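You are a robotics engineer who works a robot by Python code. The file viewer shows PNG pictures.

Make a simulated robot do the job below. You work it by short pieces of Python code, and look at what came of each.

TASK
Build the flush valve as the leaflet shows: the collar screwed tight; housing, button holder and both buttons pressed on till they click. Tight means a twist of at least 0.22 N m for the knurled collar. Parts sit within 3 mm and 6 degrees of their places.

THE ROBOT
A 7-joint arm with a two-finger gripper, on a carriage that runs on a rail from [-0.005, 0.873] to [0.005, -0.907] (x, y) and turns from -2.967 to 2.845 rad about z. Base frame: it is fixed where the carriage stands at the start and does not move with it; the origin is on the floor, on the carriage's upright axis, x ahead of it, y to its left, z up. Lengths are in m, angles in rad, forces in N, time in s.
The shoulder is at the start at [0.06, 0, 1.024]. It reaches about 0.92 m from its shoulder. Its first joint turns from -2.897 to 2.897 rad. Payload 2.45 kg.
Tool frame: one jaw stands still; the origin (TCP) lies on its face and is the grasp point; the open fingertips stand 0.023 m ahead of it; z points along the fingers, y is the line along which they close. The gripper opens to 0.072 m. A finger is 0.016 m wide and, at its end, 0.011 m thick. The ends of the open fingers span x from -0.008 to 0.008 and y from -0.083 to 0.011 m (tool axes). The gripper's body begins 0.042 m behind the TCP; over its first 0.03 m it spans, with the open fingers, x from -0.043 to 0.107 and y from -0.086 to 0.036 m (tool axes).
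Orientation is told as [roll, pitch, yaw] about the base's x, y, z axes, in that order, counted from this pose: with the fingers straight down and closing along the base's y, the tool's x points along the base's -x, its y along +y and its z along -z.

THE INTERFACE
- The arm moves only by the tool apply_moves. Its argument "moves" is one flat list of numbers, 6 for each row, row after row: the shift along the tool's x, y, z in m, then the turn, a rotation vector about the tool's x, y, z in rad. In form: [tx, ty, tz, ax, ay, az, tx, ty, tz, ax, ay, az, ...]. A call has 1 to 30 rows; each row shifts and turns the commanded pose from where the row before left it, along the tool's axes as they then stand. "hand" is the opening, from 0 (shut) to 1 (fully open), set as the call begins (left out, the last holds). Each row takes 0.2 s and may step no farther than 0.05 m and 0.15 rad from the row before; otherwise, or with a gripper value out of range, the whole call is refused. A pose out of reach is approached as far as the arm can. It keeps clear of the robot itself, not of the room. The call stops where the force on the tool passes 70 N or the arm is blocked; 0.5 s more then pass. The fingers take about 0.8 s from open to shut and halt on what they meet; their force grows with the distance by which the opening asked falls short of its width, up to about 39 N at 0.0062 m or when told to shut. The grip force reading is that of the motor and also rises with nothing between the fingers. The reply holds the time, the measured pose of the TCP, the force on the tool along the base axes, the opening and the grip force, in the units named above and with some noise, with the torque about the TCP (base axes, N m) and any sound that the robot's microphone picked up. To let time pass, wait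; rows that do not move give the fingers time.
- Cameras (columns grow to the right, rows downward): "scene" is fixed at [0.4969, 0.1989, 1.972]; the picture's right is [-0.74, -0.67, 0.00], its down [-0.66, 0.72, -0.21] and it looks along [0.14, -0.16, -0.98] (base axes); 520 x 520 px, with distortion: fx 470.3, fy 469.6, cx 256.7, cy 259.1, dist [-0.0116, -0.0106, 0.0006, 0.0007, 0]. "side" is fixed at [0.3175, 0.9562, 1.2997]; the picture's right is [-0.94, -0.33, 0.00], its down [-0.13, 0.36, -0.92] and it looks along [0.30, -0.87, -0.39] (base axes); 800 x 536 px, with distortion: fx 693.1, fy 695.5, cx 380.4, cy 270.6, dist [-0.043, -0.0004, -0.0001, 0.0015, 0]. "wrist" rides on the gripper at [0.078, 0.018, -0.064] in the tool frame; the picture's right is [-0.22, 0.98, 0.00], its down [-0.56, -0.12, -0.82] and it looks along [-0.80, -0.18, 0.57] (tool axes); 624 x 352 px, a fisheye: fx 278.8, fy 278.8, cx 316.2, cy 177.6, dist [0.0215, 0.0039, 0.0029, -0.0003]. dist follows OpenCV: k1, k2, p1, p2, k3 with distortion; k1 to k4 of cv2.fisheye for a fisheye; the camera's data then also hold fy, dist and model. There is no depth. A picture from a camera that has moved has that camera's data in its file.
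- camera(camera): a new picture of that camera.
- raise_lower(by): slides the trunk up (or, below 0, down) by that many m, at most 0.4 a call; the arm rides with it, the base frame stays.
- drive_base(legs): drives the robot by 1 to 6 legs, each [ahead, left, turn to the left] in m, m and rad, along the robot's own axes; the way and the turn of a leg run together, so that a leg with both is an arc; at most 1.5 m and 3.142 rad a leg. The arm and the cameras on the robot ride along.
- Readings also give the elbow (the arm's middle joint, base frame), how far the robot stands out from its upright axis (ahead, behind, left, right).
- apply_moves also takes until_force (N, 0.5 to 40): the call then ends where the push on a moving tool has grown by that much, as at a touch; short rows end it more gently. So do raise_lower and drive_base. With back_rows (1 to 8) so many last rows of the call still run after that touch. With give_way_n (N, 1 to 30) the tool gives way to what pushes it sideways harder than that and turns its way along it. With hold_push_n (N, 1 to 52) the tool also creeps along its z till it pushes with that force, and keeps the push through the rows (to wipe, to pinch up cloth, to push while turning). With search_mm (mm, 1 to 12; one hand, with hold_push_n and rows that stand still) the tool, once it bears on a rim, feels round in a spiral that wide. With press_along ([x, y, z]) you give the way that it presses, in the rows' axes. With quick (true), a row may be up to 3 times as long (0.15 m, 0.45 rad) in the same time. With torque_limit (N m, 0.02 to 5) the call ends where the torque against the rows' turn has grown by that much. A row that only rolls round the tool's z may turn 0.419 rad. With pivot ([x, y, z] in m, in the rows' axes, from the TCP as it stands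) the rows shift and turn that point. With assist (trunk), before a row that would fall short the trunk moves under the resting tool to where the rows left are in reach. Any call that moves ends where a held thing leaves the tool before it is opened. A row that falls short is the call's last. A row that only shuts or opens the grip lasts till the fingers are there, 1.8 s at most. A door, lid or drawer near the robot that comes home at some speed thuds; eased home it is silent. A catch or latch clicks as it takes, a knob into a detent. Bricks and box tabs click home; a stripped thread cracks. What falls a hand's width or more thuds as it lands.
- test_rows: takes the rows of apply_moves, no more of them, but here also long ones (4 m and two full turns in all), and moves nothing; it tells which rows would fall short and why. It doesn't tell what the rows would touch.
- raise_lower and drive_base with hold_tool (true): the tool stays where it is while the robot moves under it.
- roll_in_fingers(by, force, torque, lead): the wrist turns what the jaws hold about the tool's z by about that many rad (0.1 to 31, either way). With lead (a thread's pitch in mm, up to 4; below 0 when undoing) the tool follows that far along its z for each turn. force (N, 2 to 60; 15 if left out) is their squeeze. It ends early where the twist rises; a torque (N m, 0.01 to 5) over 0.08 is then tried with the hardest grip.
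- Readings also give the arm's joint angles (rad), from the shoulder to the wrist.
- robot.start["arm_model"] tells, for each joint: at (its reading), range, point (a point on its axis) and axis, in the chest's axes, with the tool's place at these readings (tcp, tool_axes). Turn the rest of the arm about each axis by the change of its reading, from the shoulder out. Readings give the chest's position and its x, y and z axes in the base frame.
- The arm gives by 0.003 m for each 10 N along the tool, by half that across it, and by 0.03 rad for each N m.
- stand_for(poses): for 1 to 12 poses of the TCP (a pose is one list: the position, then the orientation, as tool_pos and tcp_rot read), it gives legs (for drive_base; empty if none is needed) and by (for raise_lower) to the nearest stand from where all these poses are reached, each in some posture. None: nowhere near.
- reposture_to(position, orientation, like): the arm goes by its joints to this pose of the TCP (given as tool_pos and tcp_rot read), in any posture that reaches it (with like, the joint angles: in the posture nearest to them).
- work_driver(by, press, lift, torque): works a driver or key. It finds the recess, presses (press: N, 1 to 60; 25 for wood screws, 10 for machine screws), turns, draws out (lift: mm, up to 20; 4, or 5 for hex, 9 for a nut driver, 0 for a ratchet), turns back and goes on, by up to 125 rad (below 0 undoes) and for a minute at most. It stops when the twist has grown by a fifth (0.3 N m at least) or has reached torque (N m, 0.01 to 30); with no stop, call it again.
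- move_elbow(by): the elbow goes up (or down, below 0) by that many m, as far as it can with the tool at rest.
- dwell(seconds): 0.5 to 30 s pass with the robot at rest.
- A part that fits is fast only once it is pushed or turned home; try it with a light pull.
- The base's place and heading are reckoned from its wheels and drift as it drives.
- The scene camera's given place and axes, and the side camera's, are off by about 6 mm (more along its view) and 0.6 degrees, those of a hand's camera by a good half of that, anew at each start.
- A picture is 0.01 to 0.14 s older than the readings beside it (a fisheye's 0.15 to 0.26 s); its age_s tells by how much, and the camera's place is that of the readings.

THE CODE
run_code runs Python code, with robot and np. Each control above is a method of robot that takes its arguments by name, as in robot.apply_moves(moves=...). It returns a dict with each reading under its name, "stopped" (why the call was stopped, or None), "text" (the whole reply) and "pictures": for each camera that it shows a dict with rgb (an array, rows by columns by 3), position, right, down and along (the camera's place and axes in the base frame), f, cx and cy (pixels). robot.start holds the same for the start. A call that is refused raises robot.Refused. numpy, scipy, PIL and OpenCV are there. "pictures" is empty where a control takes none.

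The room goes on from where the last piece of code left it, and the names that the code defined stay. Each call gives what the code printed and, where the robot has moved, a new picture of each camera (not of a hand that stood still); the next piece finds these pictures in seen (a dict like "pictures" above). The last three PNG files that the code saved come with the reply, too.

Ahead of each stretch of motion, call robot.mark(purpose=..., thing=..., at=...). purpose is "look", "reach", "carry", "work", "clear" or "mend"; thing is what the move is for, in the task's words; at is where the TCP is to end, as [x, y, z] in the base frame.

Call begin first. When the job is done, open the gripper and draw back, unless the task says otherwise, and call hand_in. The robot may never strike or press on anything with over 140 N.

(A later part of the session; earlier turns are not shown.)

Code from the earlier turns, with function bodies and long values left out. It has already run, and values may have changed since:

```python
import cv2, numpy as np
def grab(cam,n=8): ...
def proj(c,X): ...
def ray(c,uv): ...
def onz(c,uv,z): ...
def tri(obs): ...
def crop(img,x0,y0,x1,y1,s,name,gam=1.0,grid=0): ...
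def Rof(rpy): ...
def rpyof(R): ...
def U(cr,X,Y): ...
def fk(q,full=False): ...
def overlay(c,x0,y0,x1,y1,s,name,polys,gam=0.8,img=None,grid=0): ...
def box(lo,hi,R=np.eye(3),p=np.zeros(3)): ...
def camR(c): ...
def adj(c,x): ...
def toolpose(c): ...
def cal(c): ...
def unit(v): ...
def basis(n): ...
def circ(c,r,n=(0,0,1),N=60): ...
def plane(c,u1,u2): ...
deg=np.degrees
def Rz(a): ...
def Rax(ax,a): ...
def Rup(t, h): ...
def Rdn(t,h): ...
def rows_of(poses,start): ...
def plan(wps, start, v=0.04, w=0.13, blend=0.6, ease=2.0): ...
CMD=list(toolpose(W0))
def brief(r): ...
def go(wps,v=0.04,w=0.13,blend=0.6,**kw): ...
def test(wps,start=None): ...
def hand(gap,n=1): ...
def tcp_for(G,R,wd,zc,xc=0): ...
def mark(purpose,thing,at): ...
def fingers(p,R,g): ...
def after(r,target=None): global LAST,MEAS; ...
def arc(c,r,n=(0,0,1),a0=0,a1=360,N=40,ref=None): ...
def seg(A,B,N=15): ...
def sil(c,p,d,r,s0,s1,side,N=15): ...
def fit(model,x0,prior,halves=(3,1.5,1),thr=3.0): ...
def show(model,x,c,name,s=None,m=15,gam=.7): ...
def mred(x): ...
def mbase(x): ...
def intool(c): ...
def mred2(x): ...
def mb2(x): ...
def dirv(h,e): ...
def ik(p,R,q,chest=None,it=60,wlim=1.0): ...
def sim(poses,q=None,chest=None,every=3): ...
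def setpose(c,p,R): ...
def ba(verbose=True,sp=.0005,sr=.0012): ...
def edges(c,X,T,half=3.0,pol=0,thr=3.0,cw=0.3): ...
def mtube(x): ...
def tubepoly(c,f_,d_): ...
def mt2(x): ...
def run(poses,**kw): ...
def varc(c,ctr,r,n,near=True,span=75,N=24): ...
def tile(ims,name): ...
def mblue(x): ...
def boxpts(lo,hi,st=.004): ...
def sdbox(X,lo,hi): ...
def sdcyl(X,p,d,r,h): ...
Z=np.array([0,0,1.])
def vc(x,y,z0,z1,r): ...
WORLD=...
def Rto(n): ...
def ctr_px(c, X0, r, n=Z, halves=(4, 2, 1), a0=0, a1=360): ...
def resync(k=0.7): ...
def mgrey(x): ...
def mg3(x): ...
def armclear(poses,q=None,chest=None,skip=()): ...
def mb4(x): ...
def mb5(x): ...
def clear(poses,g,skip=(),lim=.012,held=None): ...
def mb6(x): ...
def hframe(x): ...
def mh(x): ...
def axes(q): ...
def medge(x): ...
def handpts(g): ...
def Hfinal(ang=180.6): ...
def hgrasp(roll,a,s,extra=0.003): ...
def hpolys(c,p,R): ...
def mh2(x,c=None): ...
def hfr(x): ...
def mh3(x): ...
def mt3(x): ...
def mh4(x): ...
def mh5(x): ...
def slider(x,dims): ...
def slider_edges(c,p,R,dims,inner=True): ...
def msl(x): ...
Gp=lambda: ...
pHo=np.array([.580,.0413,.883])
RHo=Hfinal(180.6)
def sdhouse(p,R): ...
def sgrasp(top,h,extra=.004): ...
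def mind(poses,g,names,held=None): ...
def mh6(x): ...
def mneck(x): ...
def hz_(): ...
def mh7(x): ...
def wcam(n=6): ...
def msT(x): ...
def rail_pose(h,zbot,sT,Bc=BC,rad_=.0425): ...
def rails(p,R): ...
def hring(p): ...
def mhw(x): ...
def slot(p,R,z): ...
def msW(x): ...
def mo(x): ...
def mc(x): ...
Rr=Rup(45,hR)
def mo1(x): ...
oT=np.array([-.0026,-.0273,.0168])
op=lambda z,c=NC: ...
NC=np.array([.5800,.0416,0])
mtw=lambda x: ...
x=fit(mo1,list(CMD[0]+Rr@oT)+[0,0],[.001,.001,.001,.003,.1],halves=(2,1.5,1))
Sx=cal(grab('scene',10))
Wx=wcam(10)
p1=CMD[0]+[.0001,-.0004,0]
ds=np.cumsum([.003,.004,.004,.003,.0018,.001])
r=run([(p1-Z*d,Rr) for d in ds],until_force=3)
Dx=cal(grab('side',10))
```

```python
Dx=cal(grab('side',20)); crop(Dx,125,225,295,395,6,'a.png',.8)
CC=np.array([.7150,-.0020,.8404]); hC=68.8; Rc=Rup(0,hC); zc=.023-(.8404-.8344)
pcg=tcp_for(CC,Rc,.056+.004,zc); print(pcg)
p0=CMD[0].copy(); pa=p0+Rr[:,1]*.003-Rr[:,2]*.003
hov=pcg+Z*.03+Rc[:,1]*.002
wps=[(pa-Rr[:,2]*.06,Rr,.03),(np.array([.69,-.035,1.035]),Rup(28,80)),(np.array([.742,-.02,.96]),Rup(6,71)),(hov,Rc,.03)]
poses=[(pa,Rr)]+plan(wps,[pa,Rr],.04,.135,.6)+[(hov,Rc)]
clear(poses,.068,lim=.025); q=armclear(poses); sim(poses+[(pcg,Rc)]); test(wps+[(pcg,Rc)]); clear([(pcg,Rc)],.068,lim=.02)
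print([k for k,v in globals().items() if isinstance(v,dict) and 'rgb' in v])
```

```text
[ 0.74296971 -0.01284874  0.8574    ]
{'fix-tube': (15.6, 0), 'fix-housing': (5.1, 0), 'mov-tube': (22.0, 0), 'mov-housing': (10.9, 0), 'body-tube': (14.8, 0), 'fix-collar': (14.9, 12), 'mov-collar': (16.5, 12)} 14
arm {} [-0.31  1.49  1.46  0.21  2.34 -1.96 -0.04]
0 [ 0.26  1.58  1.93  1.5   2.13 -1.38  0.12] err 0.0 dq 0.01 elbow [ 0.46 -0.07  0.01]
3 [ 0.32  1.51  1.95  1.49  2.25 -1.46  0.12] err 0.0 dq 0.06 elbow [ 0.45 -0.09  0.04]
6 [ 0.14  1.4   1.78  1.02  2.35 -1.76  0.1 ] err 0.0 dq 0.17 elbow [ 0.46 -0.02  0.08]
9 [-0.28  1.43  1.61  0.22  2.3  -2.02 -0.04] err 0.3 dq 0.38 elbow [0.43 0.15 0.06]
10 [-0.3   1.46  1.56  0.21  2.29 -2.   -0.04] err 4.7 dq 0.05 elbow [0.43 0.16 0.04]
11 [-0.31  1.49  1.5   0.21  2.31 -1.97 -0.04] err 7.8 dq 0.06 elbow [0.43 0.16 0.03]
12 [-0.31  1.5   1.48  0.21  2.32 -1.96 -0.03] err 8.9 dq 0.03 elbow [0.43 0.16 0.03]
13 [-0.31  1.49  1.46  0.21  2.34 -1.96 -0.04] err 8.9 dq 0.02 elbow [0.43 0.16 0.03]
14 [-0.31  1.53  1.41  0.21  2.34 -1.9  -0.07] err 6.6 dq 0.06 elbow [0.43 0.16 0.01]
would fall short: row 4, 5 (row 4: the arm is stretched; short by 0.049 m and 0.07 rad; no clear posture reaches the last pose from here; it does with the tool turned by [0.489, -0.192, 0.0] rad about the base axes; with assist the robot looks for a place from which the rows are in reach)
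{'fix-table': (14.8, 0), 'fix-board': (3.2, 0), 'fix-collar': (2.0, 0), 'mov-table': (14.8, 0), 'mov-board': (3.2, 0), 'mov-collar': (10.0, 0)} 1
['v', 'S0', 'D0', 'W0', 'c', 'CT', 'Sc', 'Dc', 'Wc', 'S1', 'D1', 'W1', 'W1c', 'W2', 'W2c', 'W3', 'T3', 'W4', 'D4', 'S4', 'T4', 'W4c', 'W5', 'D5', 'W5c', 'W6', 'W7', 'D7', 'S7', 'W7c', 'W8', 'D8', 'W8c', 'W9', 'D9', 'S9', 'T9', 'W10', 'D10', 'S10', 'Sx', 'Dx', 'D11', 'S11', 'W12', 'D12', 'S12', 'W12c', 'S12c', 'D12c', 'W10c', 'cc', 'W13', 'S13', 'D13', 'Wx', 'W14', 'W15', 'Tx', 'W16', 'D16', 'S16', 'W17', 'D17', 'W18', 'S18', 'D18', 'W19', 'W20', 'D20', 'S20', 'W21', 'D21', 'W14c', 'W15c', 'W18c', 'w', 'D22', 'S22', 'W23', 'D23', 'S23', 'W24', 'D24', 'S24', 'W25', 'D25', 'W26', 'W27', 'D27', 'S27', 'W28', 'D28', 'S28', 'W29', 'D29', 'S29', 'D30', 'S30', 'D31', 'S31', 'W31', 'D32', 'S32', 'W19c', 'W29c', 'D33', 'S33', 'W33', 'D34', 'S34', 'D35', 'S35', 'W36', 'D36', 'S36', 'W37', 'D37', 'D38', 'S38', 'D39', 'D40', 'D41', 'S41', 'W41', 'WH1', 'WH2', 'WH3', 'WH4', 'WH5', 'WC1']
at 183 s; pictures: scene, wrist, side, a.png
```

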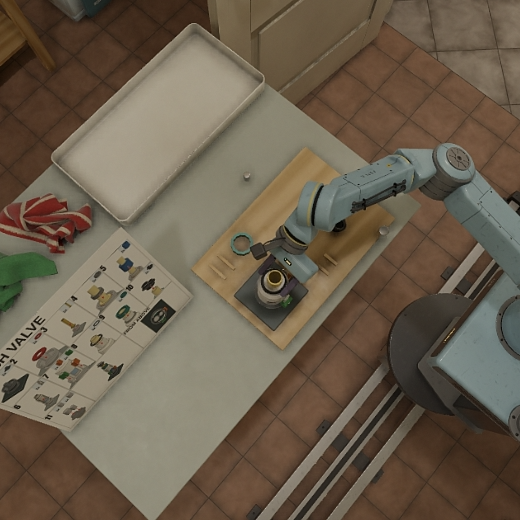

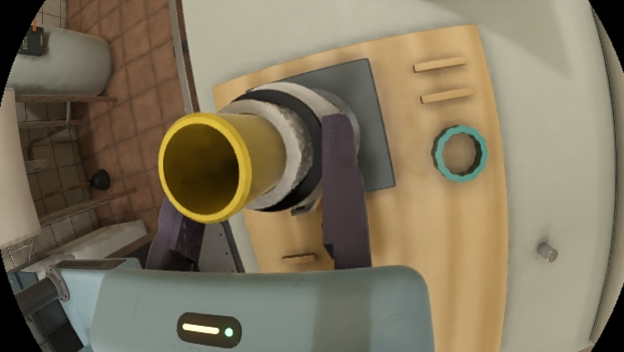

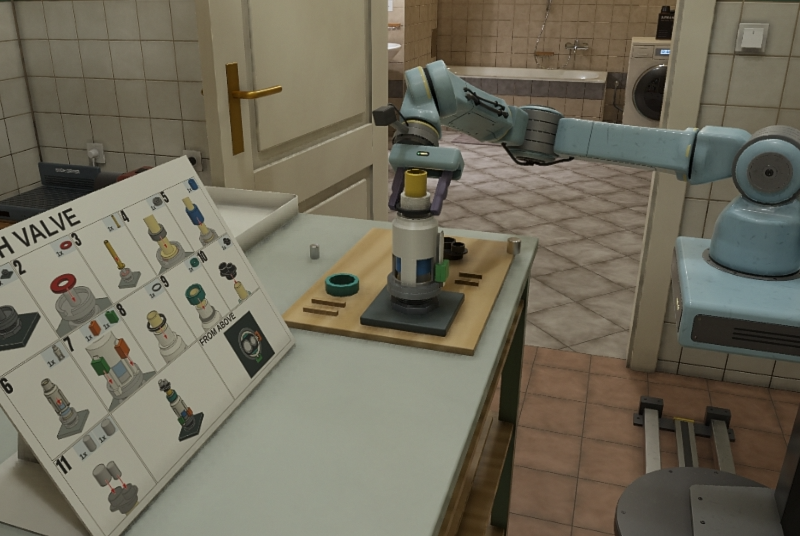

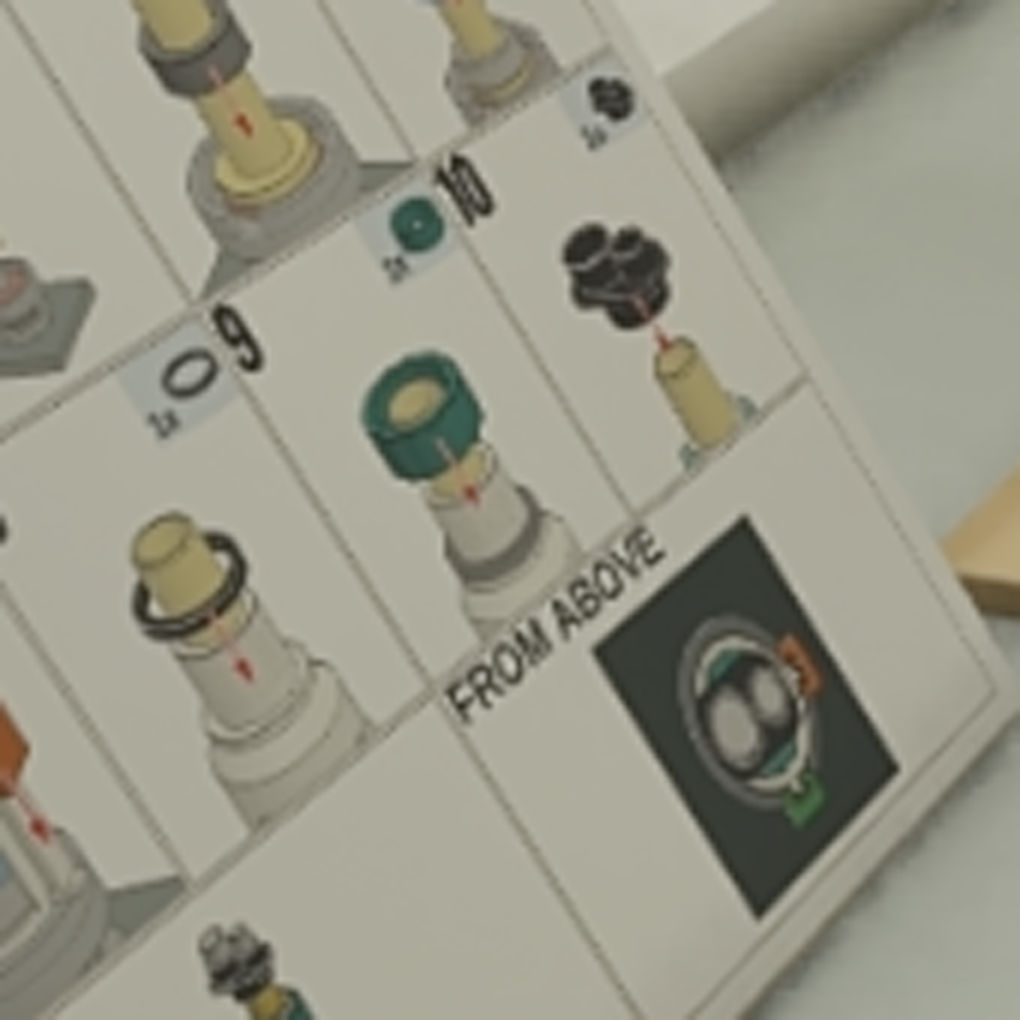

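```python
for hC in (218.8,248.8,278.8):
    Rc=Rup(0,hC); pcg=tcp_for(CC,Rc,.056+.004,zc); hov=pcg+Z*.03+Rc[:,1]*.002
    def Rmix(t,h): return Rax(Rz(86)[:,1],-t)@Rup(0,h)
    assert np.allclose(Rmix(45,86),Rr)
    wps=[(pa-Rr[:,2]*.06,Rr,.03),(np.array([.665,-.075,1.045]),Rmix(28,86+(hC-86)*.35)),(np.array([.685,-.055,.98]),Rmix(10,86+(hC-86)*.7)),(hov+[0,-.004,.025],Rmix(0,hC-5)),(hov,Rc,.02)]
    poses=[(pa,Rr)]+plan(wps,[pa,Rr],.04,.14,.6)+[(hov,Rc)]
    print(hC); clear(poses,.068,lim=.04); q=armclear(poses+[(pcg,Rc)]); sim(poses+[(pcg,Rc)],every=6); test(wps+[(pcg,Rc)]); clear([(pcg,Rc)],.068,lim=.04)
```

```text
218.8
{'fix-tube': (15.6, 0), 'fix-housing': (5.1, 0), 'mov-tube': (22.0, 0), 'mov-housing': (10.9, 0), 'body-tube': (14.8, 0), 'body-housing': (32.9, 0), 'cam-housing': (9.8, 20), 'cam-tube': (34.9, 20), 'brk-housing': (26.4, 20), 'fix-collar': (15.1, 22), 'mov-collar': (16.2, 22), 'fix-board': (33.2, 22), 'fix-strips': (29.7, 22), 'mov-board': (33.2, 22), 'cam-orange': (25.1, 22), 'brk-orange': (38.5, 22)} 24
arm {'tube': (0.022, 23), 'housing': (0.018, 24)} [-0.21  1.69  2.05  0.68  1.9  -2.21 -2.22]
0 [ 0.26  1.58  1.93  1.5   2.13 -1.38  0.12] err 0.0 dq 0.01 elbow [ 0.46 -0.07  0.01]
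6 [ 0.3   1.51  2.    1.36  2.35 -1.71 -0.28] err 0.0 dq 0.12 elbow [ 0.46 -0.09  0.04]
12 [ 0.17  1.51  2.01  1.12  2.36 -2.12 -0.99] err 0.0 dq 0.11 elbow [ 0.46 -0.04  0.04]
18 [-0.09  1.59  2.04  0.84  2.16 -2.35 -1.73] err 0.0 dq 0.15 elbow [0.46 0.07 0.01]
24 [-0.21  1.69  2.05  0.68  1.9  -2.21 -2.22] err 0.0 dq 0.06 elbow [ 0.45  0.12 -0.03]
every row is in reach
{'fix-table': (14.8, 0), 'fix-board': (3.2, 0), 'fix-plate': (38.1, 0), 'fix-collar': (2.5, 0), 'fix-strips': (17.5, 0), 'mov-table': (14.8, 0), 'mov-board': (3.2, 0), 'mov-collar': (9.5, 0), 'cam-seat': (23.8, 0), 'cam-tube': (39.9, 0), 'cam-housing': (13.3, 0), 'cam-orange': (4.0, 0), 'brk-housing': (30.0, 0), 'brk-orange': (22.4, 0)} 1
248.8
{'fix-tube': (15.6, 0), 'fix-housing': (5.1, 0), 'mov-tube': (22.0, 0), 'mov-housing': (10.9, 0), 'body-tube': (14.8, 0), 'body-housing': (32.9, 0), 'fix-collar': (14.9, 26), 'mov-collar': (16.5, 26), 'fix-board': (33.2, 26), 'fix-plate': (34.2, 26), 'mov-board': (33.2, 26), 'link-housing': (39.6, 26)} 28
arm {'tube': (0.026, 27), 'housing': (0.021, 28)} [-0.17  1.76  2.18  0.82  1.89 -2.36 -2.61]
0 [ 0.26  1.58  1.93  1.5   2.13 -1.38  0.12] err 0.0 dq 0.01 elbow [ 0.46 -0.07  0.01]
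6 [ 0.3   1.52  2.01  1.39  2.34 -1.68 -0.28] err 0.0 dq 0.13 elbow [ 0.46 -0.09  0.04]
12 [ 0.21  1.53  2.06  1.18  2.36 -2.07 -0.99] err 0.0 dq 0.11 elbow [ 0.46 -0.05  0.04]
18 [ 0.06  1.59  2.09  1.03  2.27 -2.36 -1.66] err 0.0 dq 0.11 elbow [0.47 0.01 0.01]
24 [-0.16  1.68  2.15  0.83  2.03 -2.45 -2.44] err 0.0 dq 0.13 elbow [ 0.46  0.09 -0.02]
28 [-0.17  1.76  2.18  0.82  1.89 -2.36 -2.61] err 0.0 dq 0.08 elbow [ 0.45  0.1  -0.05]
every row is in reach
{'fix-table': (14.8, 0), 'fix-board': (3.2, 0), 'fix-plate': (28.2, 0), 'fix-collar': (2.0, 0), 'fix-strips': (32.8, 0), 'mov-table': (14.8, 0), 'mov-board': (3.2, 0), 'mov-collar': (10.0, 0), 'wrist-housing': (38.1, 0)} 1
278.8
{'fix-tube': (15.6, 0), 'fix-housing': (5.1, 0), 'mov-tube': (22.0, 0), 'mov-housing': (10.9, 0), 'body-tube': (14.8, 0), 'body-housing': (32.9, 0), 'fix-collar': (14.8, 30), 'mov-collar': (16.7, 30), 'fix-board': (33.2, 30), 'fix-plate': (33.7, 30), 'mov-board': (33.2, 30)} 32
arm {'tube': (0.033, 32), 'housing': (0.022, 32), 'holder': (0.037, 32), 'bigb': (0.033, 32)} [-0.2   1.86  2.46  0.9   1.81 -2.64 -3.  ]
0 [ 0.26  1.58  1.93  1.5   2.13 -1.38  0.12] err 0.0 dq 0.01 elbow [ 0.46 -0.07  0.01]
6 [ 0.3   1.53  2.02  1.4   2.33 -1.66 -0.27] err 0.0 dq 0.12 elbow [ 0.46 -0.09  0.03]
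12 [ 0.24  1.54  2.09  1.23  2.34 -2.03 -0.99] err 0.0 dq 0.12 elbow [ 0.46 -0.06  0.03]
18 [ 0.1   1.58  2.14  1.07  2.33 -2.34 -1.66] err 0.0 dq 0.11 elbow [ 0.47 -0.01  0.02]
24 [-0.03  1.65  2.16  0.97  2.2  -2.5  -2.39] err 0.0 dq 0.14 elbow [ 0.47  0.04 -0.01]
30 [-0.14  1.75  2.24  0.9   1.99 -2.53 -3.  ] err 0.0 dq 0.03 elbow [ 0.46  0.09 -0.05]
32 [-0.2   1.86  2.46  0.9   1.81 -2.64 -3.  ] err 0.0 dq 0.23 elbow [ 0.44  0.1  -0.09]
every row is in reach
{'fix-table': (14.8, 0), 'fix-board': (3.2, 0), 'fix-plate': (27.4, 0), 'fix-collar': (1.5, 0), 'mov-table': (14.8, 0), 'mov-board': (3.2, 0), 'mov-collar': (10.6, 0)} 1
at 183 s; pictures: scene, wrist, side
```

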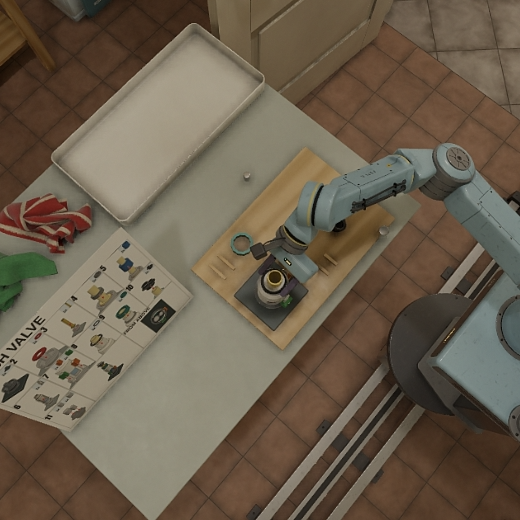

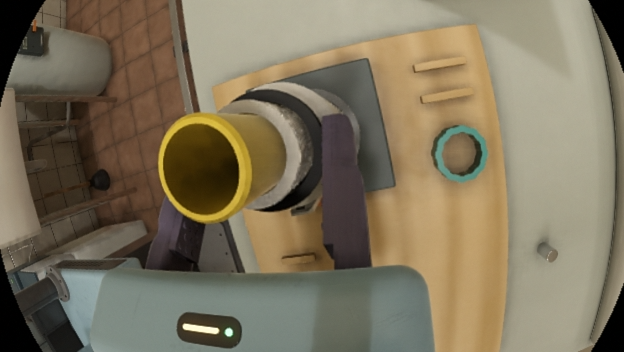

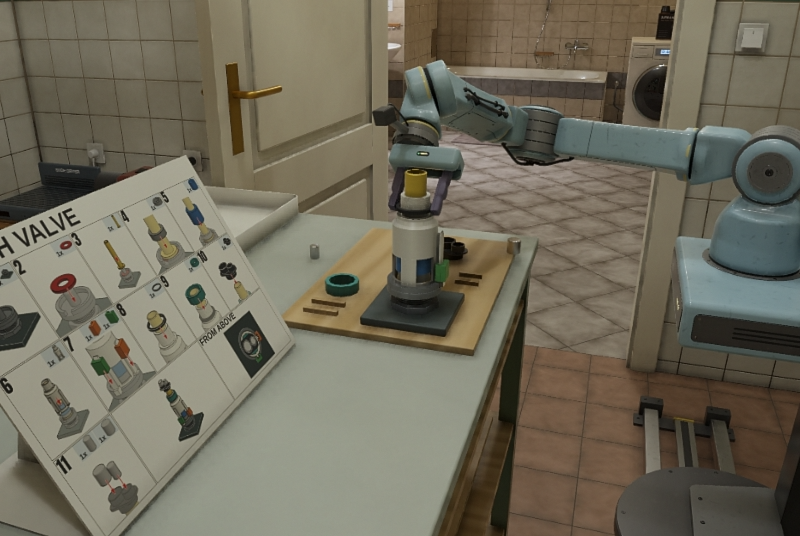

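```python
hC=246.2; Rc=Rup(0,hC); pcg=tcp_for(CC,Rc,.056+.004,zc); hov=pcg+Z*.03+Rc[:,1]*.002
wps=[(pa-Rr[:,2]*.06,Rr,.03),(np.array([.665,-.075,1.045]),Rmix(28,86+(hC-86)*.35)),(np.array([.685,-.055,.98]),Rmix(10,86+(hC-86)*.7)),(hov+[0,-.004,.025],Rmix(0,hC-5)),(hov,Rc,.02)]
poses=[(pa,Rr)]+plan(wps,[pa,Rr],.04,.14,.6)+[(hov,Rc)]
mark('clear','O-ring',wps[0][0])
r=hand(.068); print(r.get('heard'))
r=run(poses[:4]); print(r.get('heard'))
Dx=cal(grab('side',10)); crop(Dx,375,160,465,250,11,'c.png',.7)
mark('reach','collar',pcg)
r=run(poses[4:]); print(r.get('heard'),r['elbow'])
def mc1(x):
    q=x[:3]; v=deg(np.arctan2(*(Wx['position']-q)[1::-1])); A=lambda z,r_,a0,a1,n=30:(Wx,arc(q+Z*z,r_,Z,v+a0,v+a1,n,ref=[1,0,0]))
    return [A(.009,.0274,120,240),A(.009,.0274,-60,60),A(.009,.0212,0,360,90),A(-.009,.0274,-60,60)]
Wx=wcam(); x=fit(mc1,CC,[.003,.003,.001],halves=(6,3,2)); show(mc1,x,Wx,'a.png',m=40)
Dx=cal(grab('side',10)); crop(Dx,375,160,465,250,11,'b.png',.7);
```

```text
time_s: 183.6 | tool_pos: [0.6064, 0.0279, 1.0116] | tcp_rot: [0.001, 0.779, -1.644] | wrist_force: [0.1, 0.2, 0.0] | mean force: [0.35, 0.13, 0.49] | moment: [-0.01, 0.0, 0.0] | finger_gap: 0.0676 | grasp_force: 0.0 | joint angles: [0.255, 1.576, 1.92, 1.511, 2.126, -1.374, 0.129] | joints allow a turn about the tool's z of: [3.491, -3.316] | chest position: [0.0021, -0.3065, 1.0207]
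  meas [0.6066 0.0305 1.0117] err mm [-0.2  1.7 -0.5] deg [-0.2   0.06 -0.16]
None
time_s: 184.9 | tool_pos: [0.6082, -0.0125, 1.0522] | tcp_rot: [0.028, 0.776, -1.596] | wrist_force: [-0.1, -0.4, 0.0] | moment: [-0.04, -0.02, 0.05] | finger_gap: 0.0676 | grasp_force: 0.0 | joint angles: [0.323, 1.525, 1.972, 1.517, 2.241, -1.459, 0.098] | joints allow a turn about the tool's z of: [3.491, -3.316] | chest position: [0.0022, -0.3064, 1.0212]
  meas [ 0.6064 -0.0102  1.0516] err mm [-2.7  2.9 -0.1] deg [-0.02  0.07 -0.08]
None
time_s: 189.9 | tool_pos: [0.6851, 0.0119, 0.8875] | tcp_rot: [0.0, 0.001, 1.155] | wrist_force: [-0.8, -0.2, 0.3] | moment: [-0.02, -0.01, 0.0] | finger_gap: 0.0676 | grasp_force: 0.1 | joint angles: [-0.155, 1.677, 2.058, 0.822, 2.014, -2.334, -2.546] | joints allow a turn about the tool's z of: [5.934, -0.524] | chest position: [0.0023, -0.3063, 1.0218]
  meas [0.6859 0.011  0.8881] err mm [0.1 0.1 0.7] deg [ 0.01  0.07 -0.09]
None [0.4582, -0.212, 0.9974]
fit [ 0.7173 -0.0023  0.8406] sd [0.0001 0.0001 0.0001] med px 0.57 n [30, 30, 90, 30]
a.png (167, 9, 5)
at 190 s; pictures: scene, wrist, side, c.png, a.png, b.png
```

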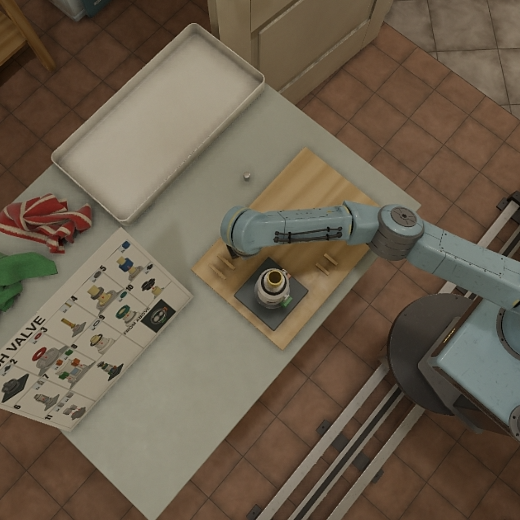

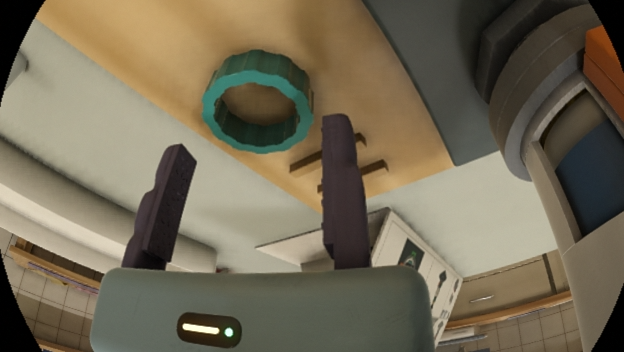

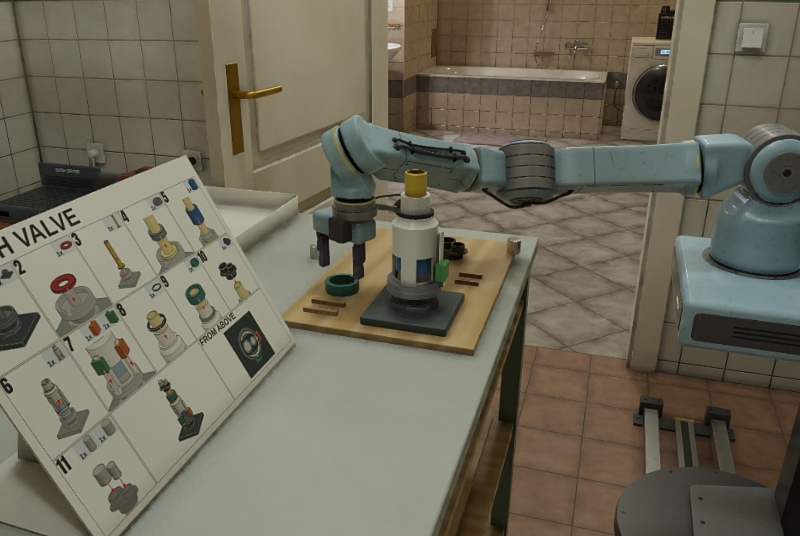

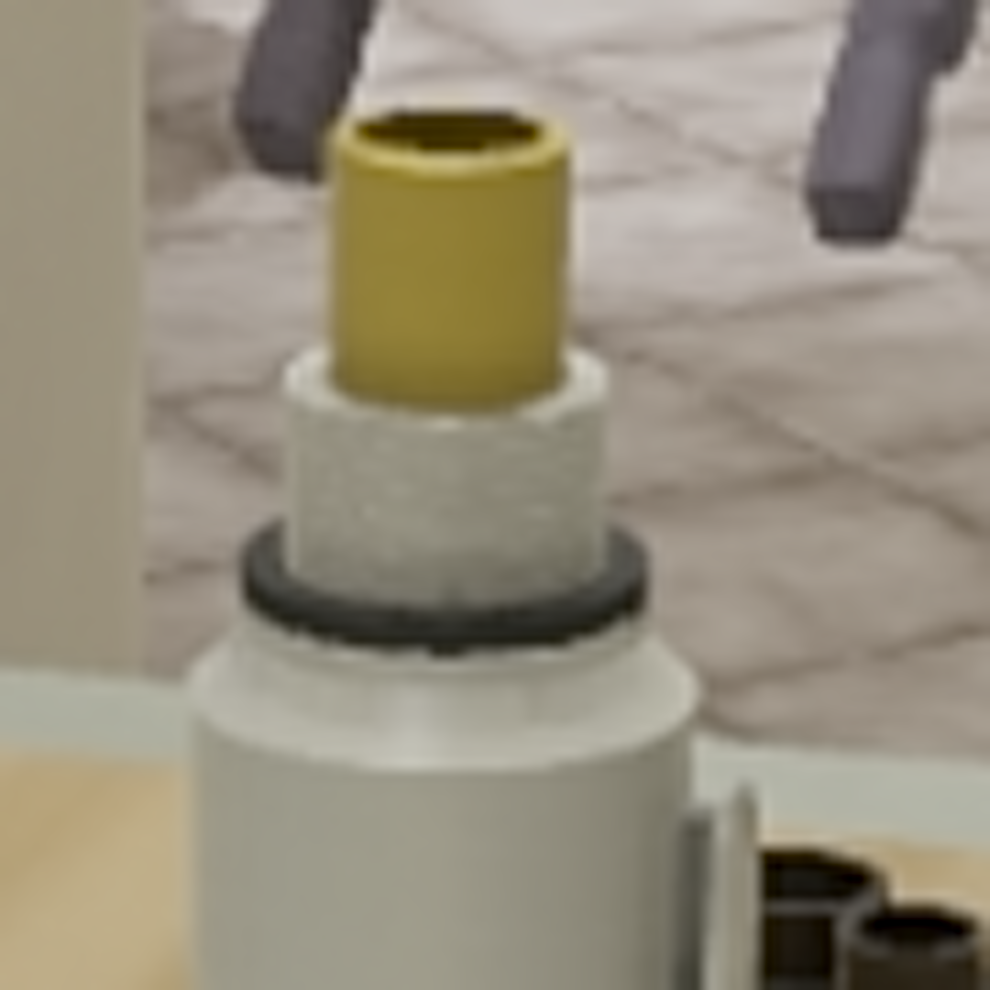

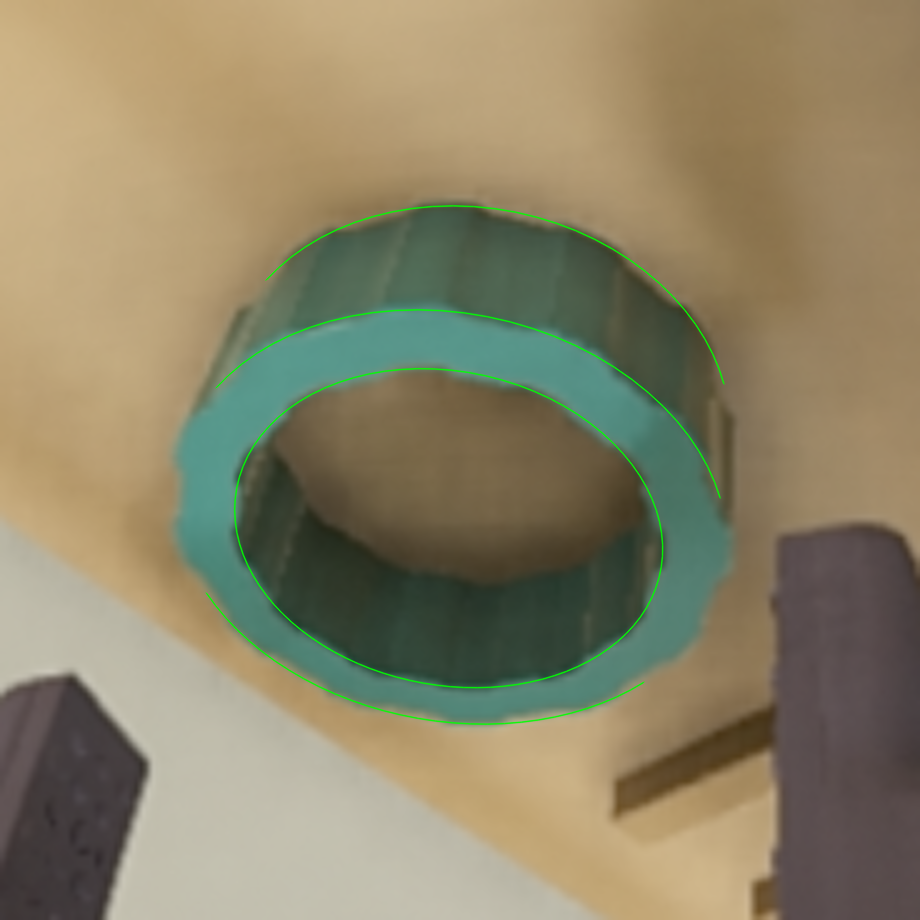

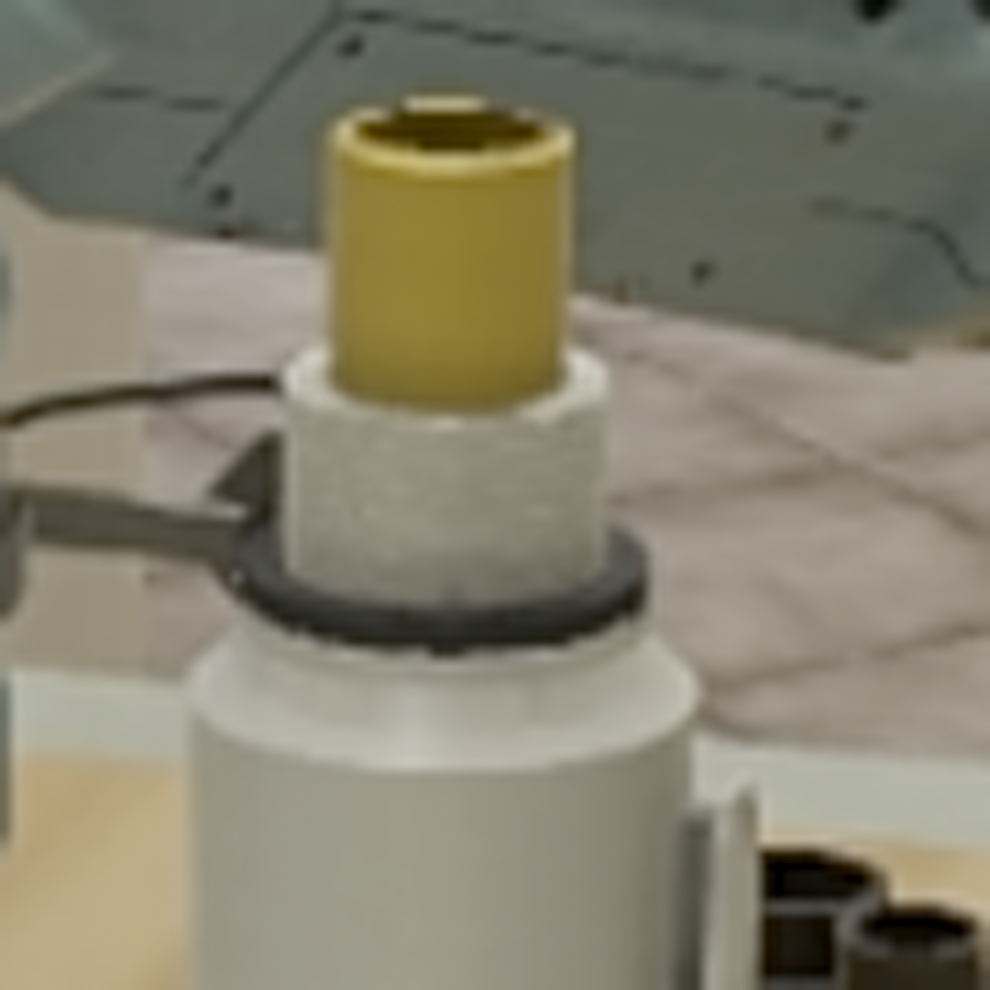

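```python
CC=np.array([.7167,-.0021,.8404]); pcg=tcp_for(CC,Rc,.056+.003,zc)
poses=plan([(pcg+Rc[:,1]*.002+Z*.001,Rc)],CMD,.015,.13,.5)+[(pcg,Rc)]
r=run(poses); print(r['elbow'],r.get('heard'))
if not r['stopped'] and abs(r['wrist_force'][2])<3:
    r=hand(0)
    Wx=wcam(); x=fit(mc1,CMD[0]+Rc@[0,-.0285,zc],[.003,.003,.001],halves=(6,3,2)); show(mc1,x,Wx,'a.png',m=40); cT=Rc.T@(x-CMD[0]); print(cT)
    Dx=cal(grab('side',10)); crop(Dx,290,220,400,310,10,'c.png',.6);
```

```text
time_s: 191.3 | tool_pos: [0.6887, 0.0103, 0.8572] | tcp_rot: [0.002, -0.002, 1.154] | wrist_force: [0.6, -0.2, 0.3] | moment: [-0.03, 0.01, -0.03] | finger_gap: 0.0676 | grasp_force: 0.0 | joint angles: [-0.161, 1.721, 2.079, 0.808, 1.934, -2.288, -2.599] | joints allow a turn about the tool's z of: [6.109, -0.349] | chest position: [0.001, -0.3052, 1.0199]
  meas [0.6896 0.0103 0.8576] err mm [-0.1  0.5  0.2] deg [ 0.07  0.15 -0.1 ]
[0.4581, -0.2101, 0.9771] None
time_s: 192.3 | tool_pos: [0.6887, 0.0103, 0.857] | tcp_rot: [0.002, -0.002, 1.154] | wrist_force: [0.0, -0.2, -0.1] | mean force: [0.14, -0.04, -0.01] | moment: [0.02, 0.0, -0.02] | finger_gap: 0.0545 | grasp_force: 38.6 | joint angles: [-0.161, 1.721, 2.079, 0.808, 1.934, -2.288, -2.599] | joints allow a turn about the tool's z of: [6.109, -0.349] | chest position: [0.001, -0.3051, 1.0199]
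  meas [0.6896 0.0104 0.8574] err mm [-0.1  0.6 -0. ] deg [ 0.08  0.16 -0.1 ]
fit [ 0.7159 -0.0009  0.8406] sd [0.0001 0.0001 0.0001] med px 0.69 n [30, 29, 89, 30]
a.png (160, 44, 4)
[-0.00077958 -0.02822817  0.01676673]
at 192 s; pictures: scene, wrist, side, a.png, c.png
```

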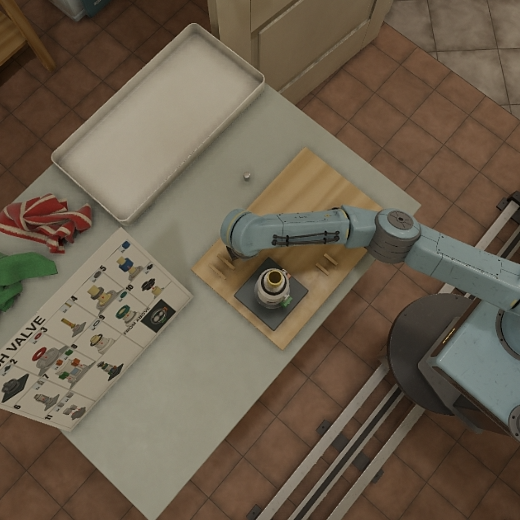

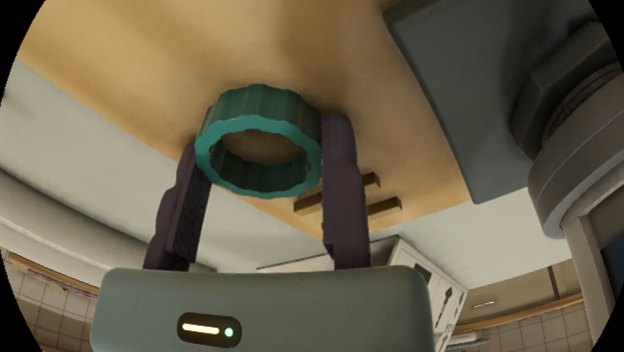

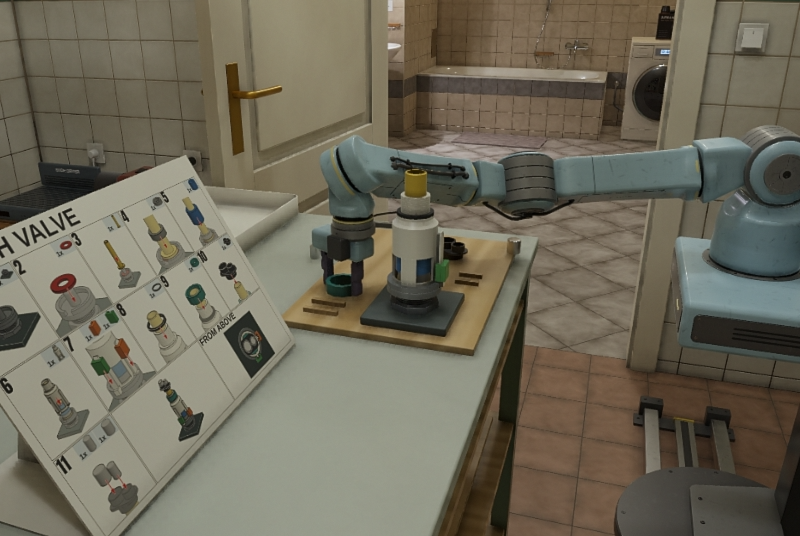

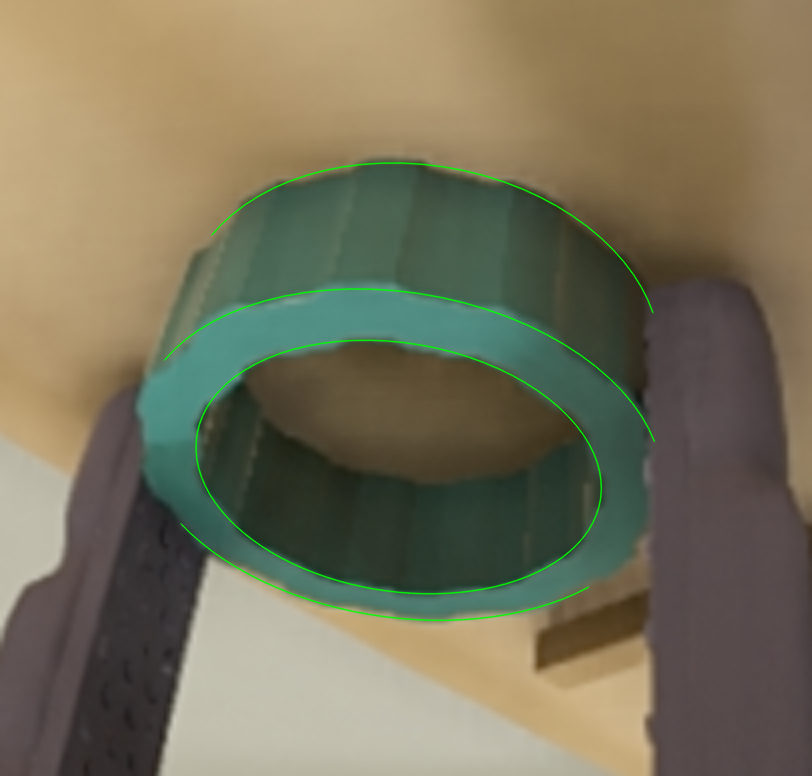

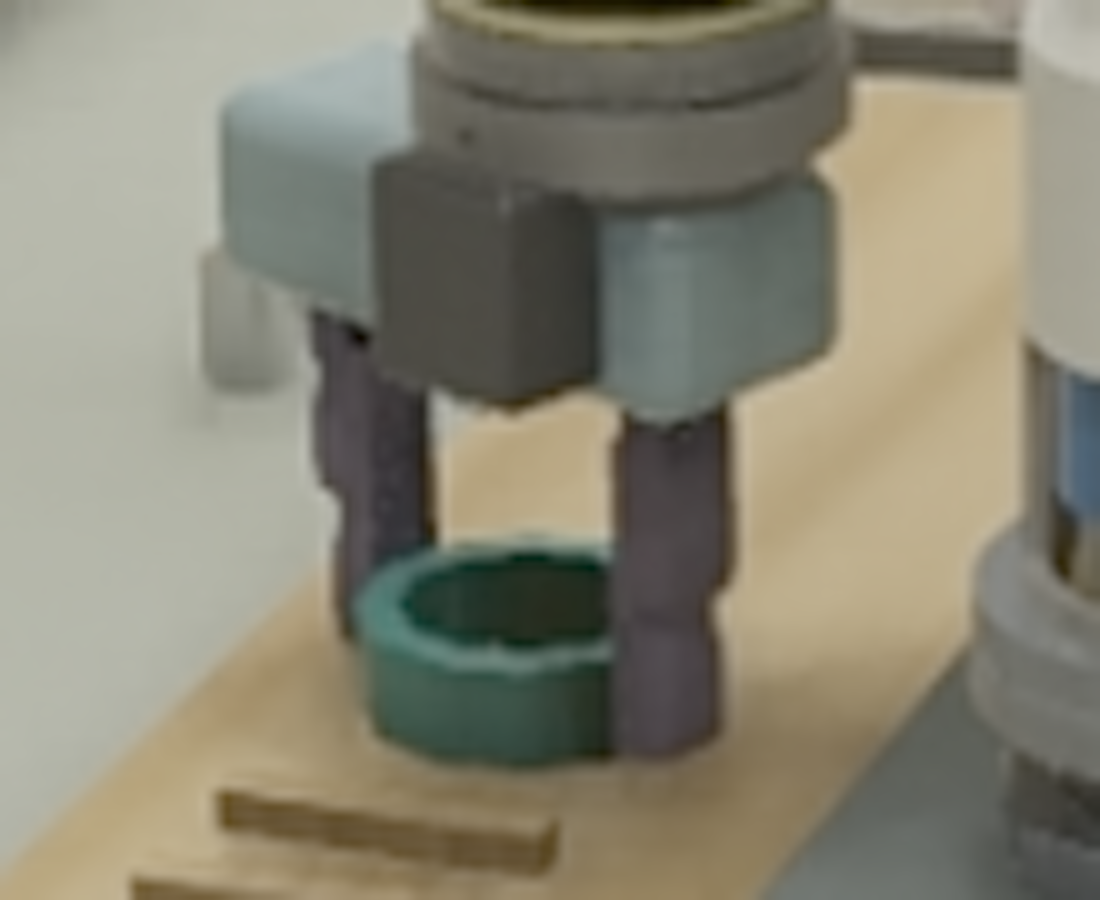

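```python
NC=np.array([.5810,.0420,0]); cT=np.array([-.0008,-.0280,.0168])
cp=lambda zb,c=None,R=None: (NC if c is None else c)+Z*(zb+.009)-(Rc if R is None else R)@cT
heldC=np.concatenate([circ(cT+Z*z,r_) for z in (-.009,0,.009) for r_ in (.0207,.028)])
WORLD.pop('collar',None)
wps=[(CMD[0]+Z*.04,Rc,.03),(np.array([.655,-.005,1.04]),Rc),(np.array([.635,.01,1.105]),Rc),(cp(1.076),Rc,.035),(cp(1.058),Rc,.02)]
poses=plan(wps,CMD,.04,.13,.6)+[(cp(1.058),Rc)]
clear(poses,.055,held=heldC,lim=.03); armclear(poses); sim(poses,every=2); test(poses)
```

```text
{'fix-table': (22.4, 0), 'fix-board': (10.8, 0), 'mov-table': (22.4, 0), 'mov-board': (10.8, 0), 'held-table': (19.6, 0), 'held-board': (8.0, 0), 'held-strips': (25.3, 0), 'fix-tube': (15.4, 12), 'held-tube': (8.2, 12), 'mov-tube': (16.1, 12)} 14
arm {'tube': (0.029, 1), 'housing': (0.024, 0)} [-0.09  1.23  1.75  1.14  2.71 -2.38 -2.1 ]
0 [-0.16  1.71  2.09  0.79  1.94 -2.3  -2.6 ] err 0.0 dq 0.02 elbow [ 0.45  0.1  -0.04]
2 [-0.15  1.63  2.07  0.81  2.09 -2.41 -2.5 ] err 0.0 dq 0.1 elbow [ 0.46  0.09 -0.  ]
4 [-0.1   1.49  1.96  0.87  2.35 -2.49 -2.37] err 0.0 dq 0.13 elbow [0.46 0.08 0.05]
6 [-0.1   1.33  1.85  0.84  2.57 -2.52 -2.32] err 0.0 dq 0.1 elbow [0.45 0.08 0.11]
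8 [-0.12  1.22  1.76  0.88  2.72 -2.5  -2.25] err 0.0 dq 0.07 elbow [0.43 0.08 0.15]
10 [-0.1   1.21  1.74  1.08  2.74 -2.41 -2.13] err 0.0 dq 0.09 elbow [0.43 0.08 0.15]
12 [-0.09  1.23  1.75  1.14  2.71 -2.38 -2.1 ] err 0.0 dq 0.01 elbow [0.44 0.07 0.14]
13 [-0.09  1.23  1.75  1.14  2.71 -2.38 -2.1 ] err 0.0 dq 0.0 elbow [0.44 0.07 0.14]
every row is in reach
at 192 s; pictures: scene, wrist, side
```

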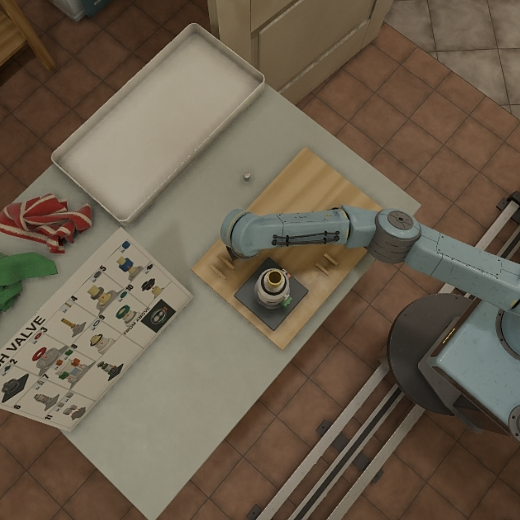

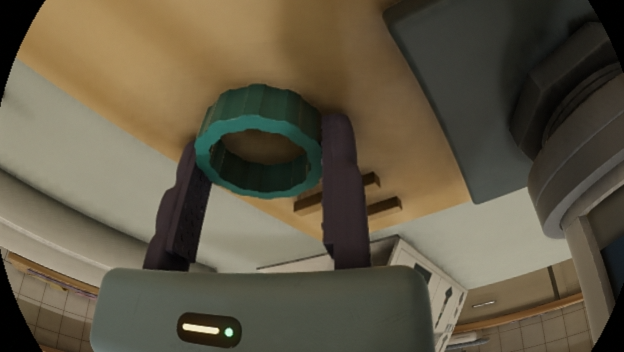

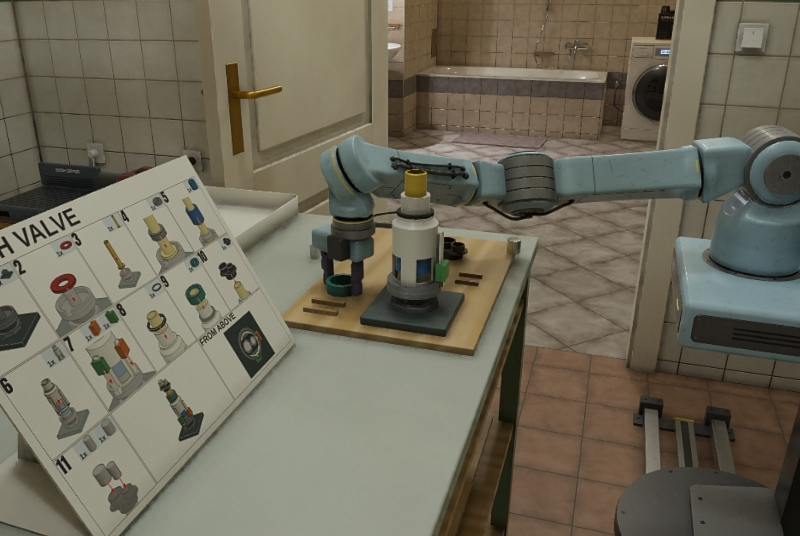

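```python
mark('carry','collar',cp(1.019))
r=run(poses); print(r.get('heard'))
Wx=wcam(); Dx=cal(grab('side',10))
HH=hC+180
def mhv(x):
    p=x[:3]; v=deg(np.arctan2(*(Wx['position']-p)[1::-1]))
    return [(Wx,arc(p+Z*.136,.021,Z,v-80,v+80,40,ref=[1,0,0])),(Wx,arc(p+Z*.136,.015,Z,v-70,v+70,30,ref=[1,0,0])),(Wx,arc(p+Z*.106,.027,Z,v-80,v+80,40,ref=[1,0,0]))]
xw=fit(mhv,NC+Z*.883,[.003,.003,.001],halves=(6,3,1.5,1))
overlay(Wx,180,0,380,210,5,'a.png',[X for c,(X,T) in mhv(xw)],.8); crop(Dx,365,120,475,230,9,'c.png',.7);
```

```text
time_s: 195.3 | tool_pos: [0.5533, 0.0527, 1.0834] | tcp_rot: [0.002, 0.0, 1.155] | wrist_force: [-0.3, -0.3, 0.0] | moment: [0.01, 0.01, -0.01] | finger_gap: 0.0545 | grasp_force: 38.2 | joint angles: [-0.099, 1.239, 1.765, 1.143, 2.71, -2.395, -2.086] | joints allow a turn about the tool's z of: [5.411, -1.222] | chest position: [0.001, -0.3051, 1.0199]
  meas [0.5548 0.0525 1.0829] err mm [-0.3 -0.1 -0.9] deg [ 0.1   0.09 -0.02]
None
fit [0.5836 0.0456 0.8743] sd [0.0003 0.0003 0.0009] med px 0.36 n [27, 20, 33]
at 195 s; pictures: scene, wrist, side, a.png, c.png
```

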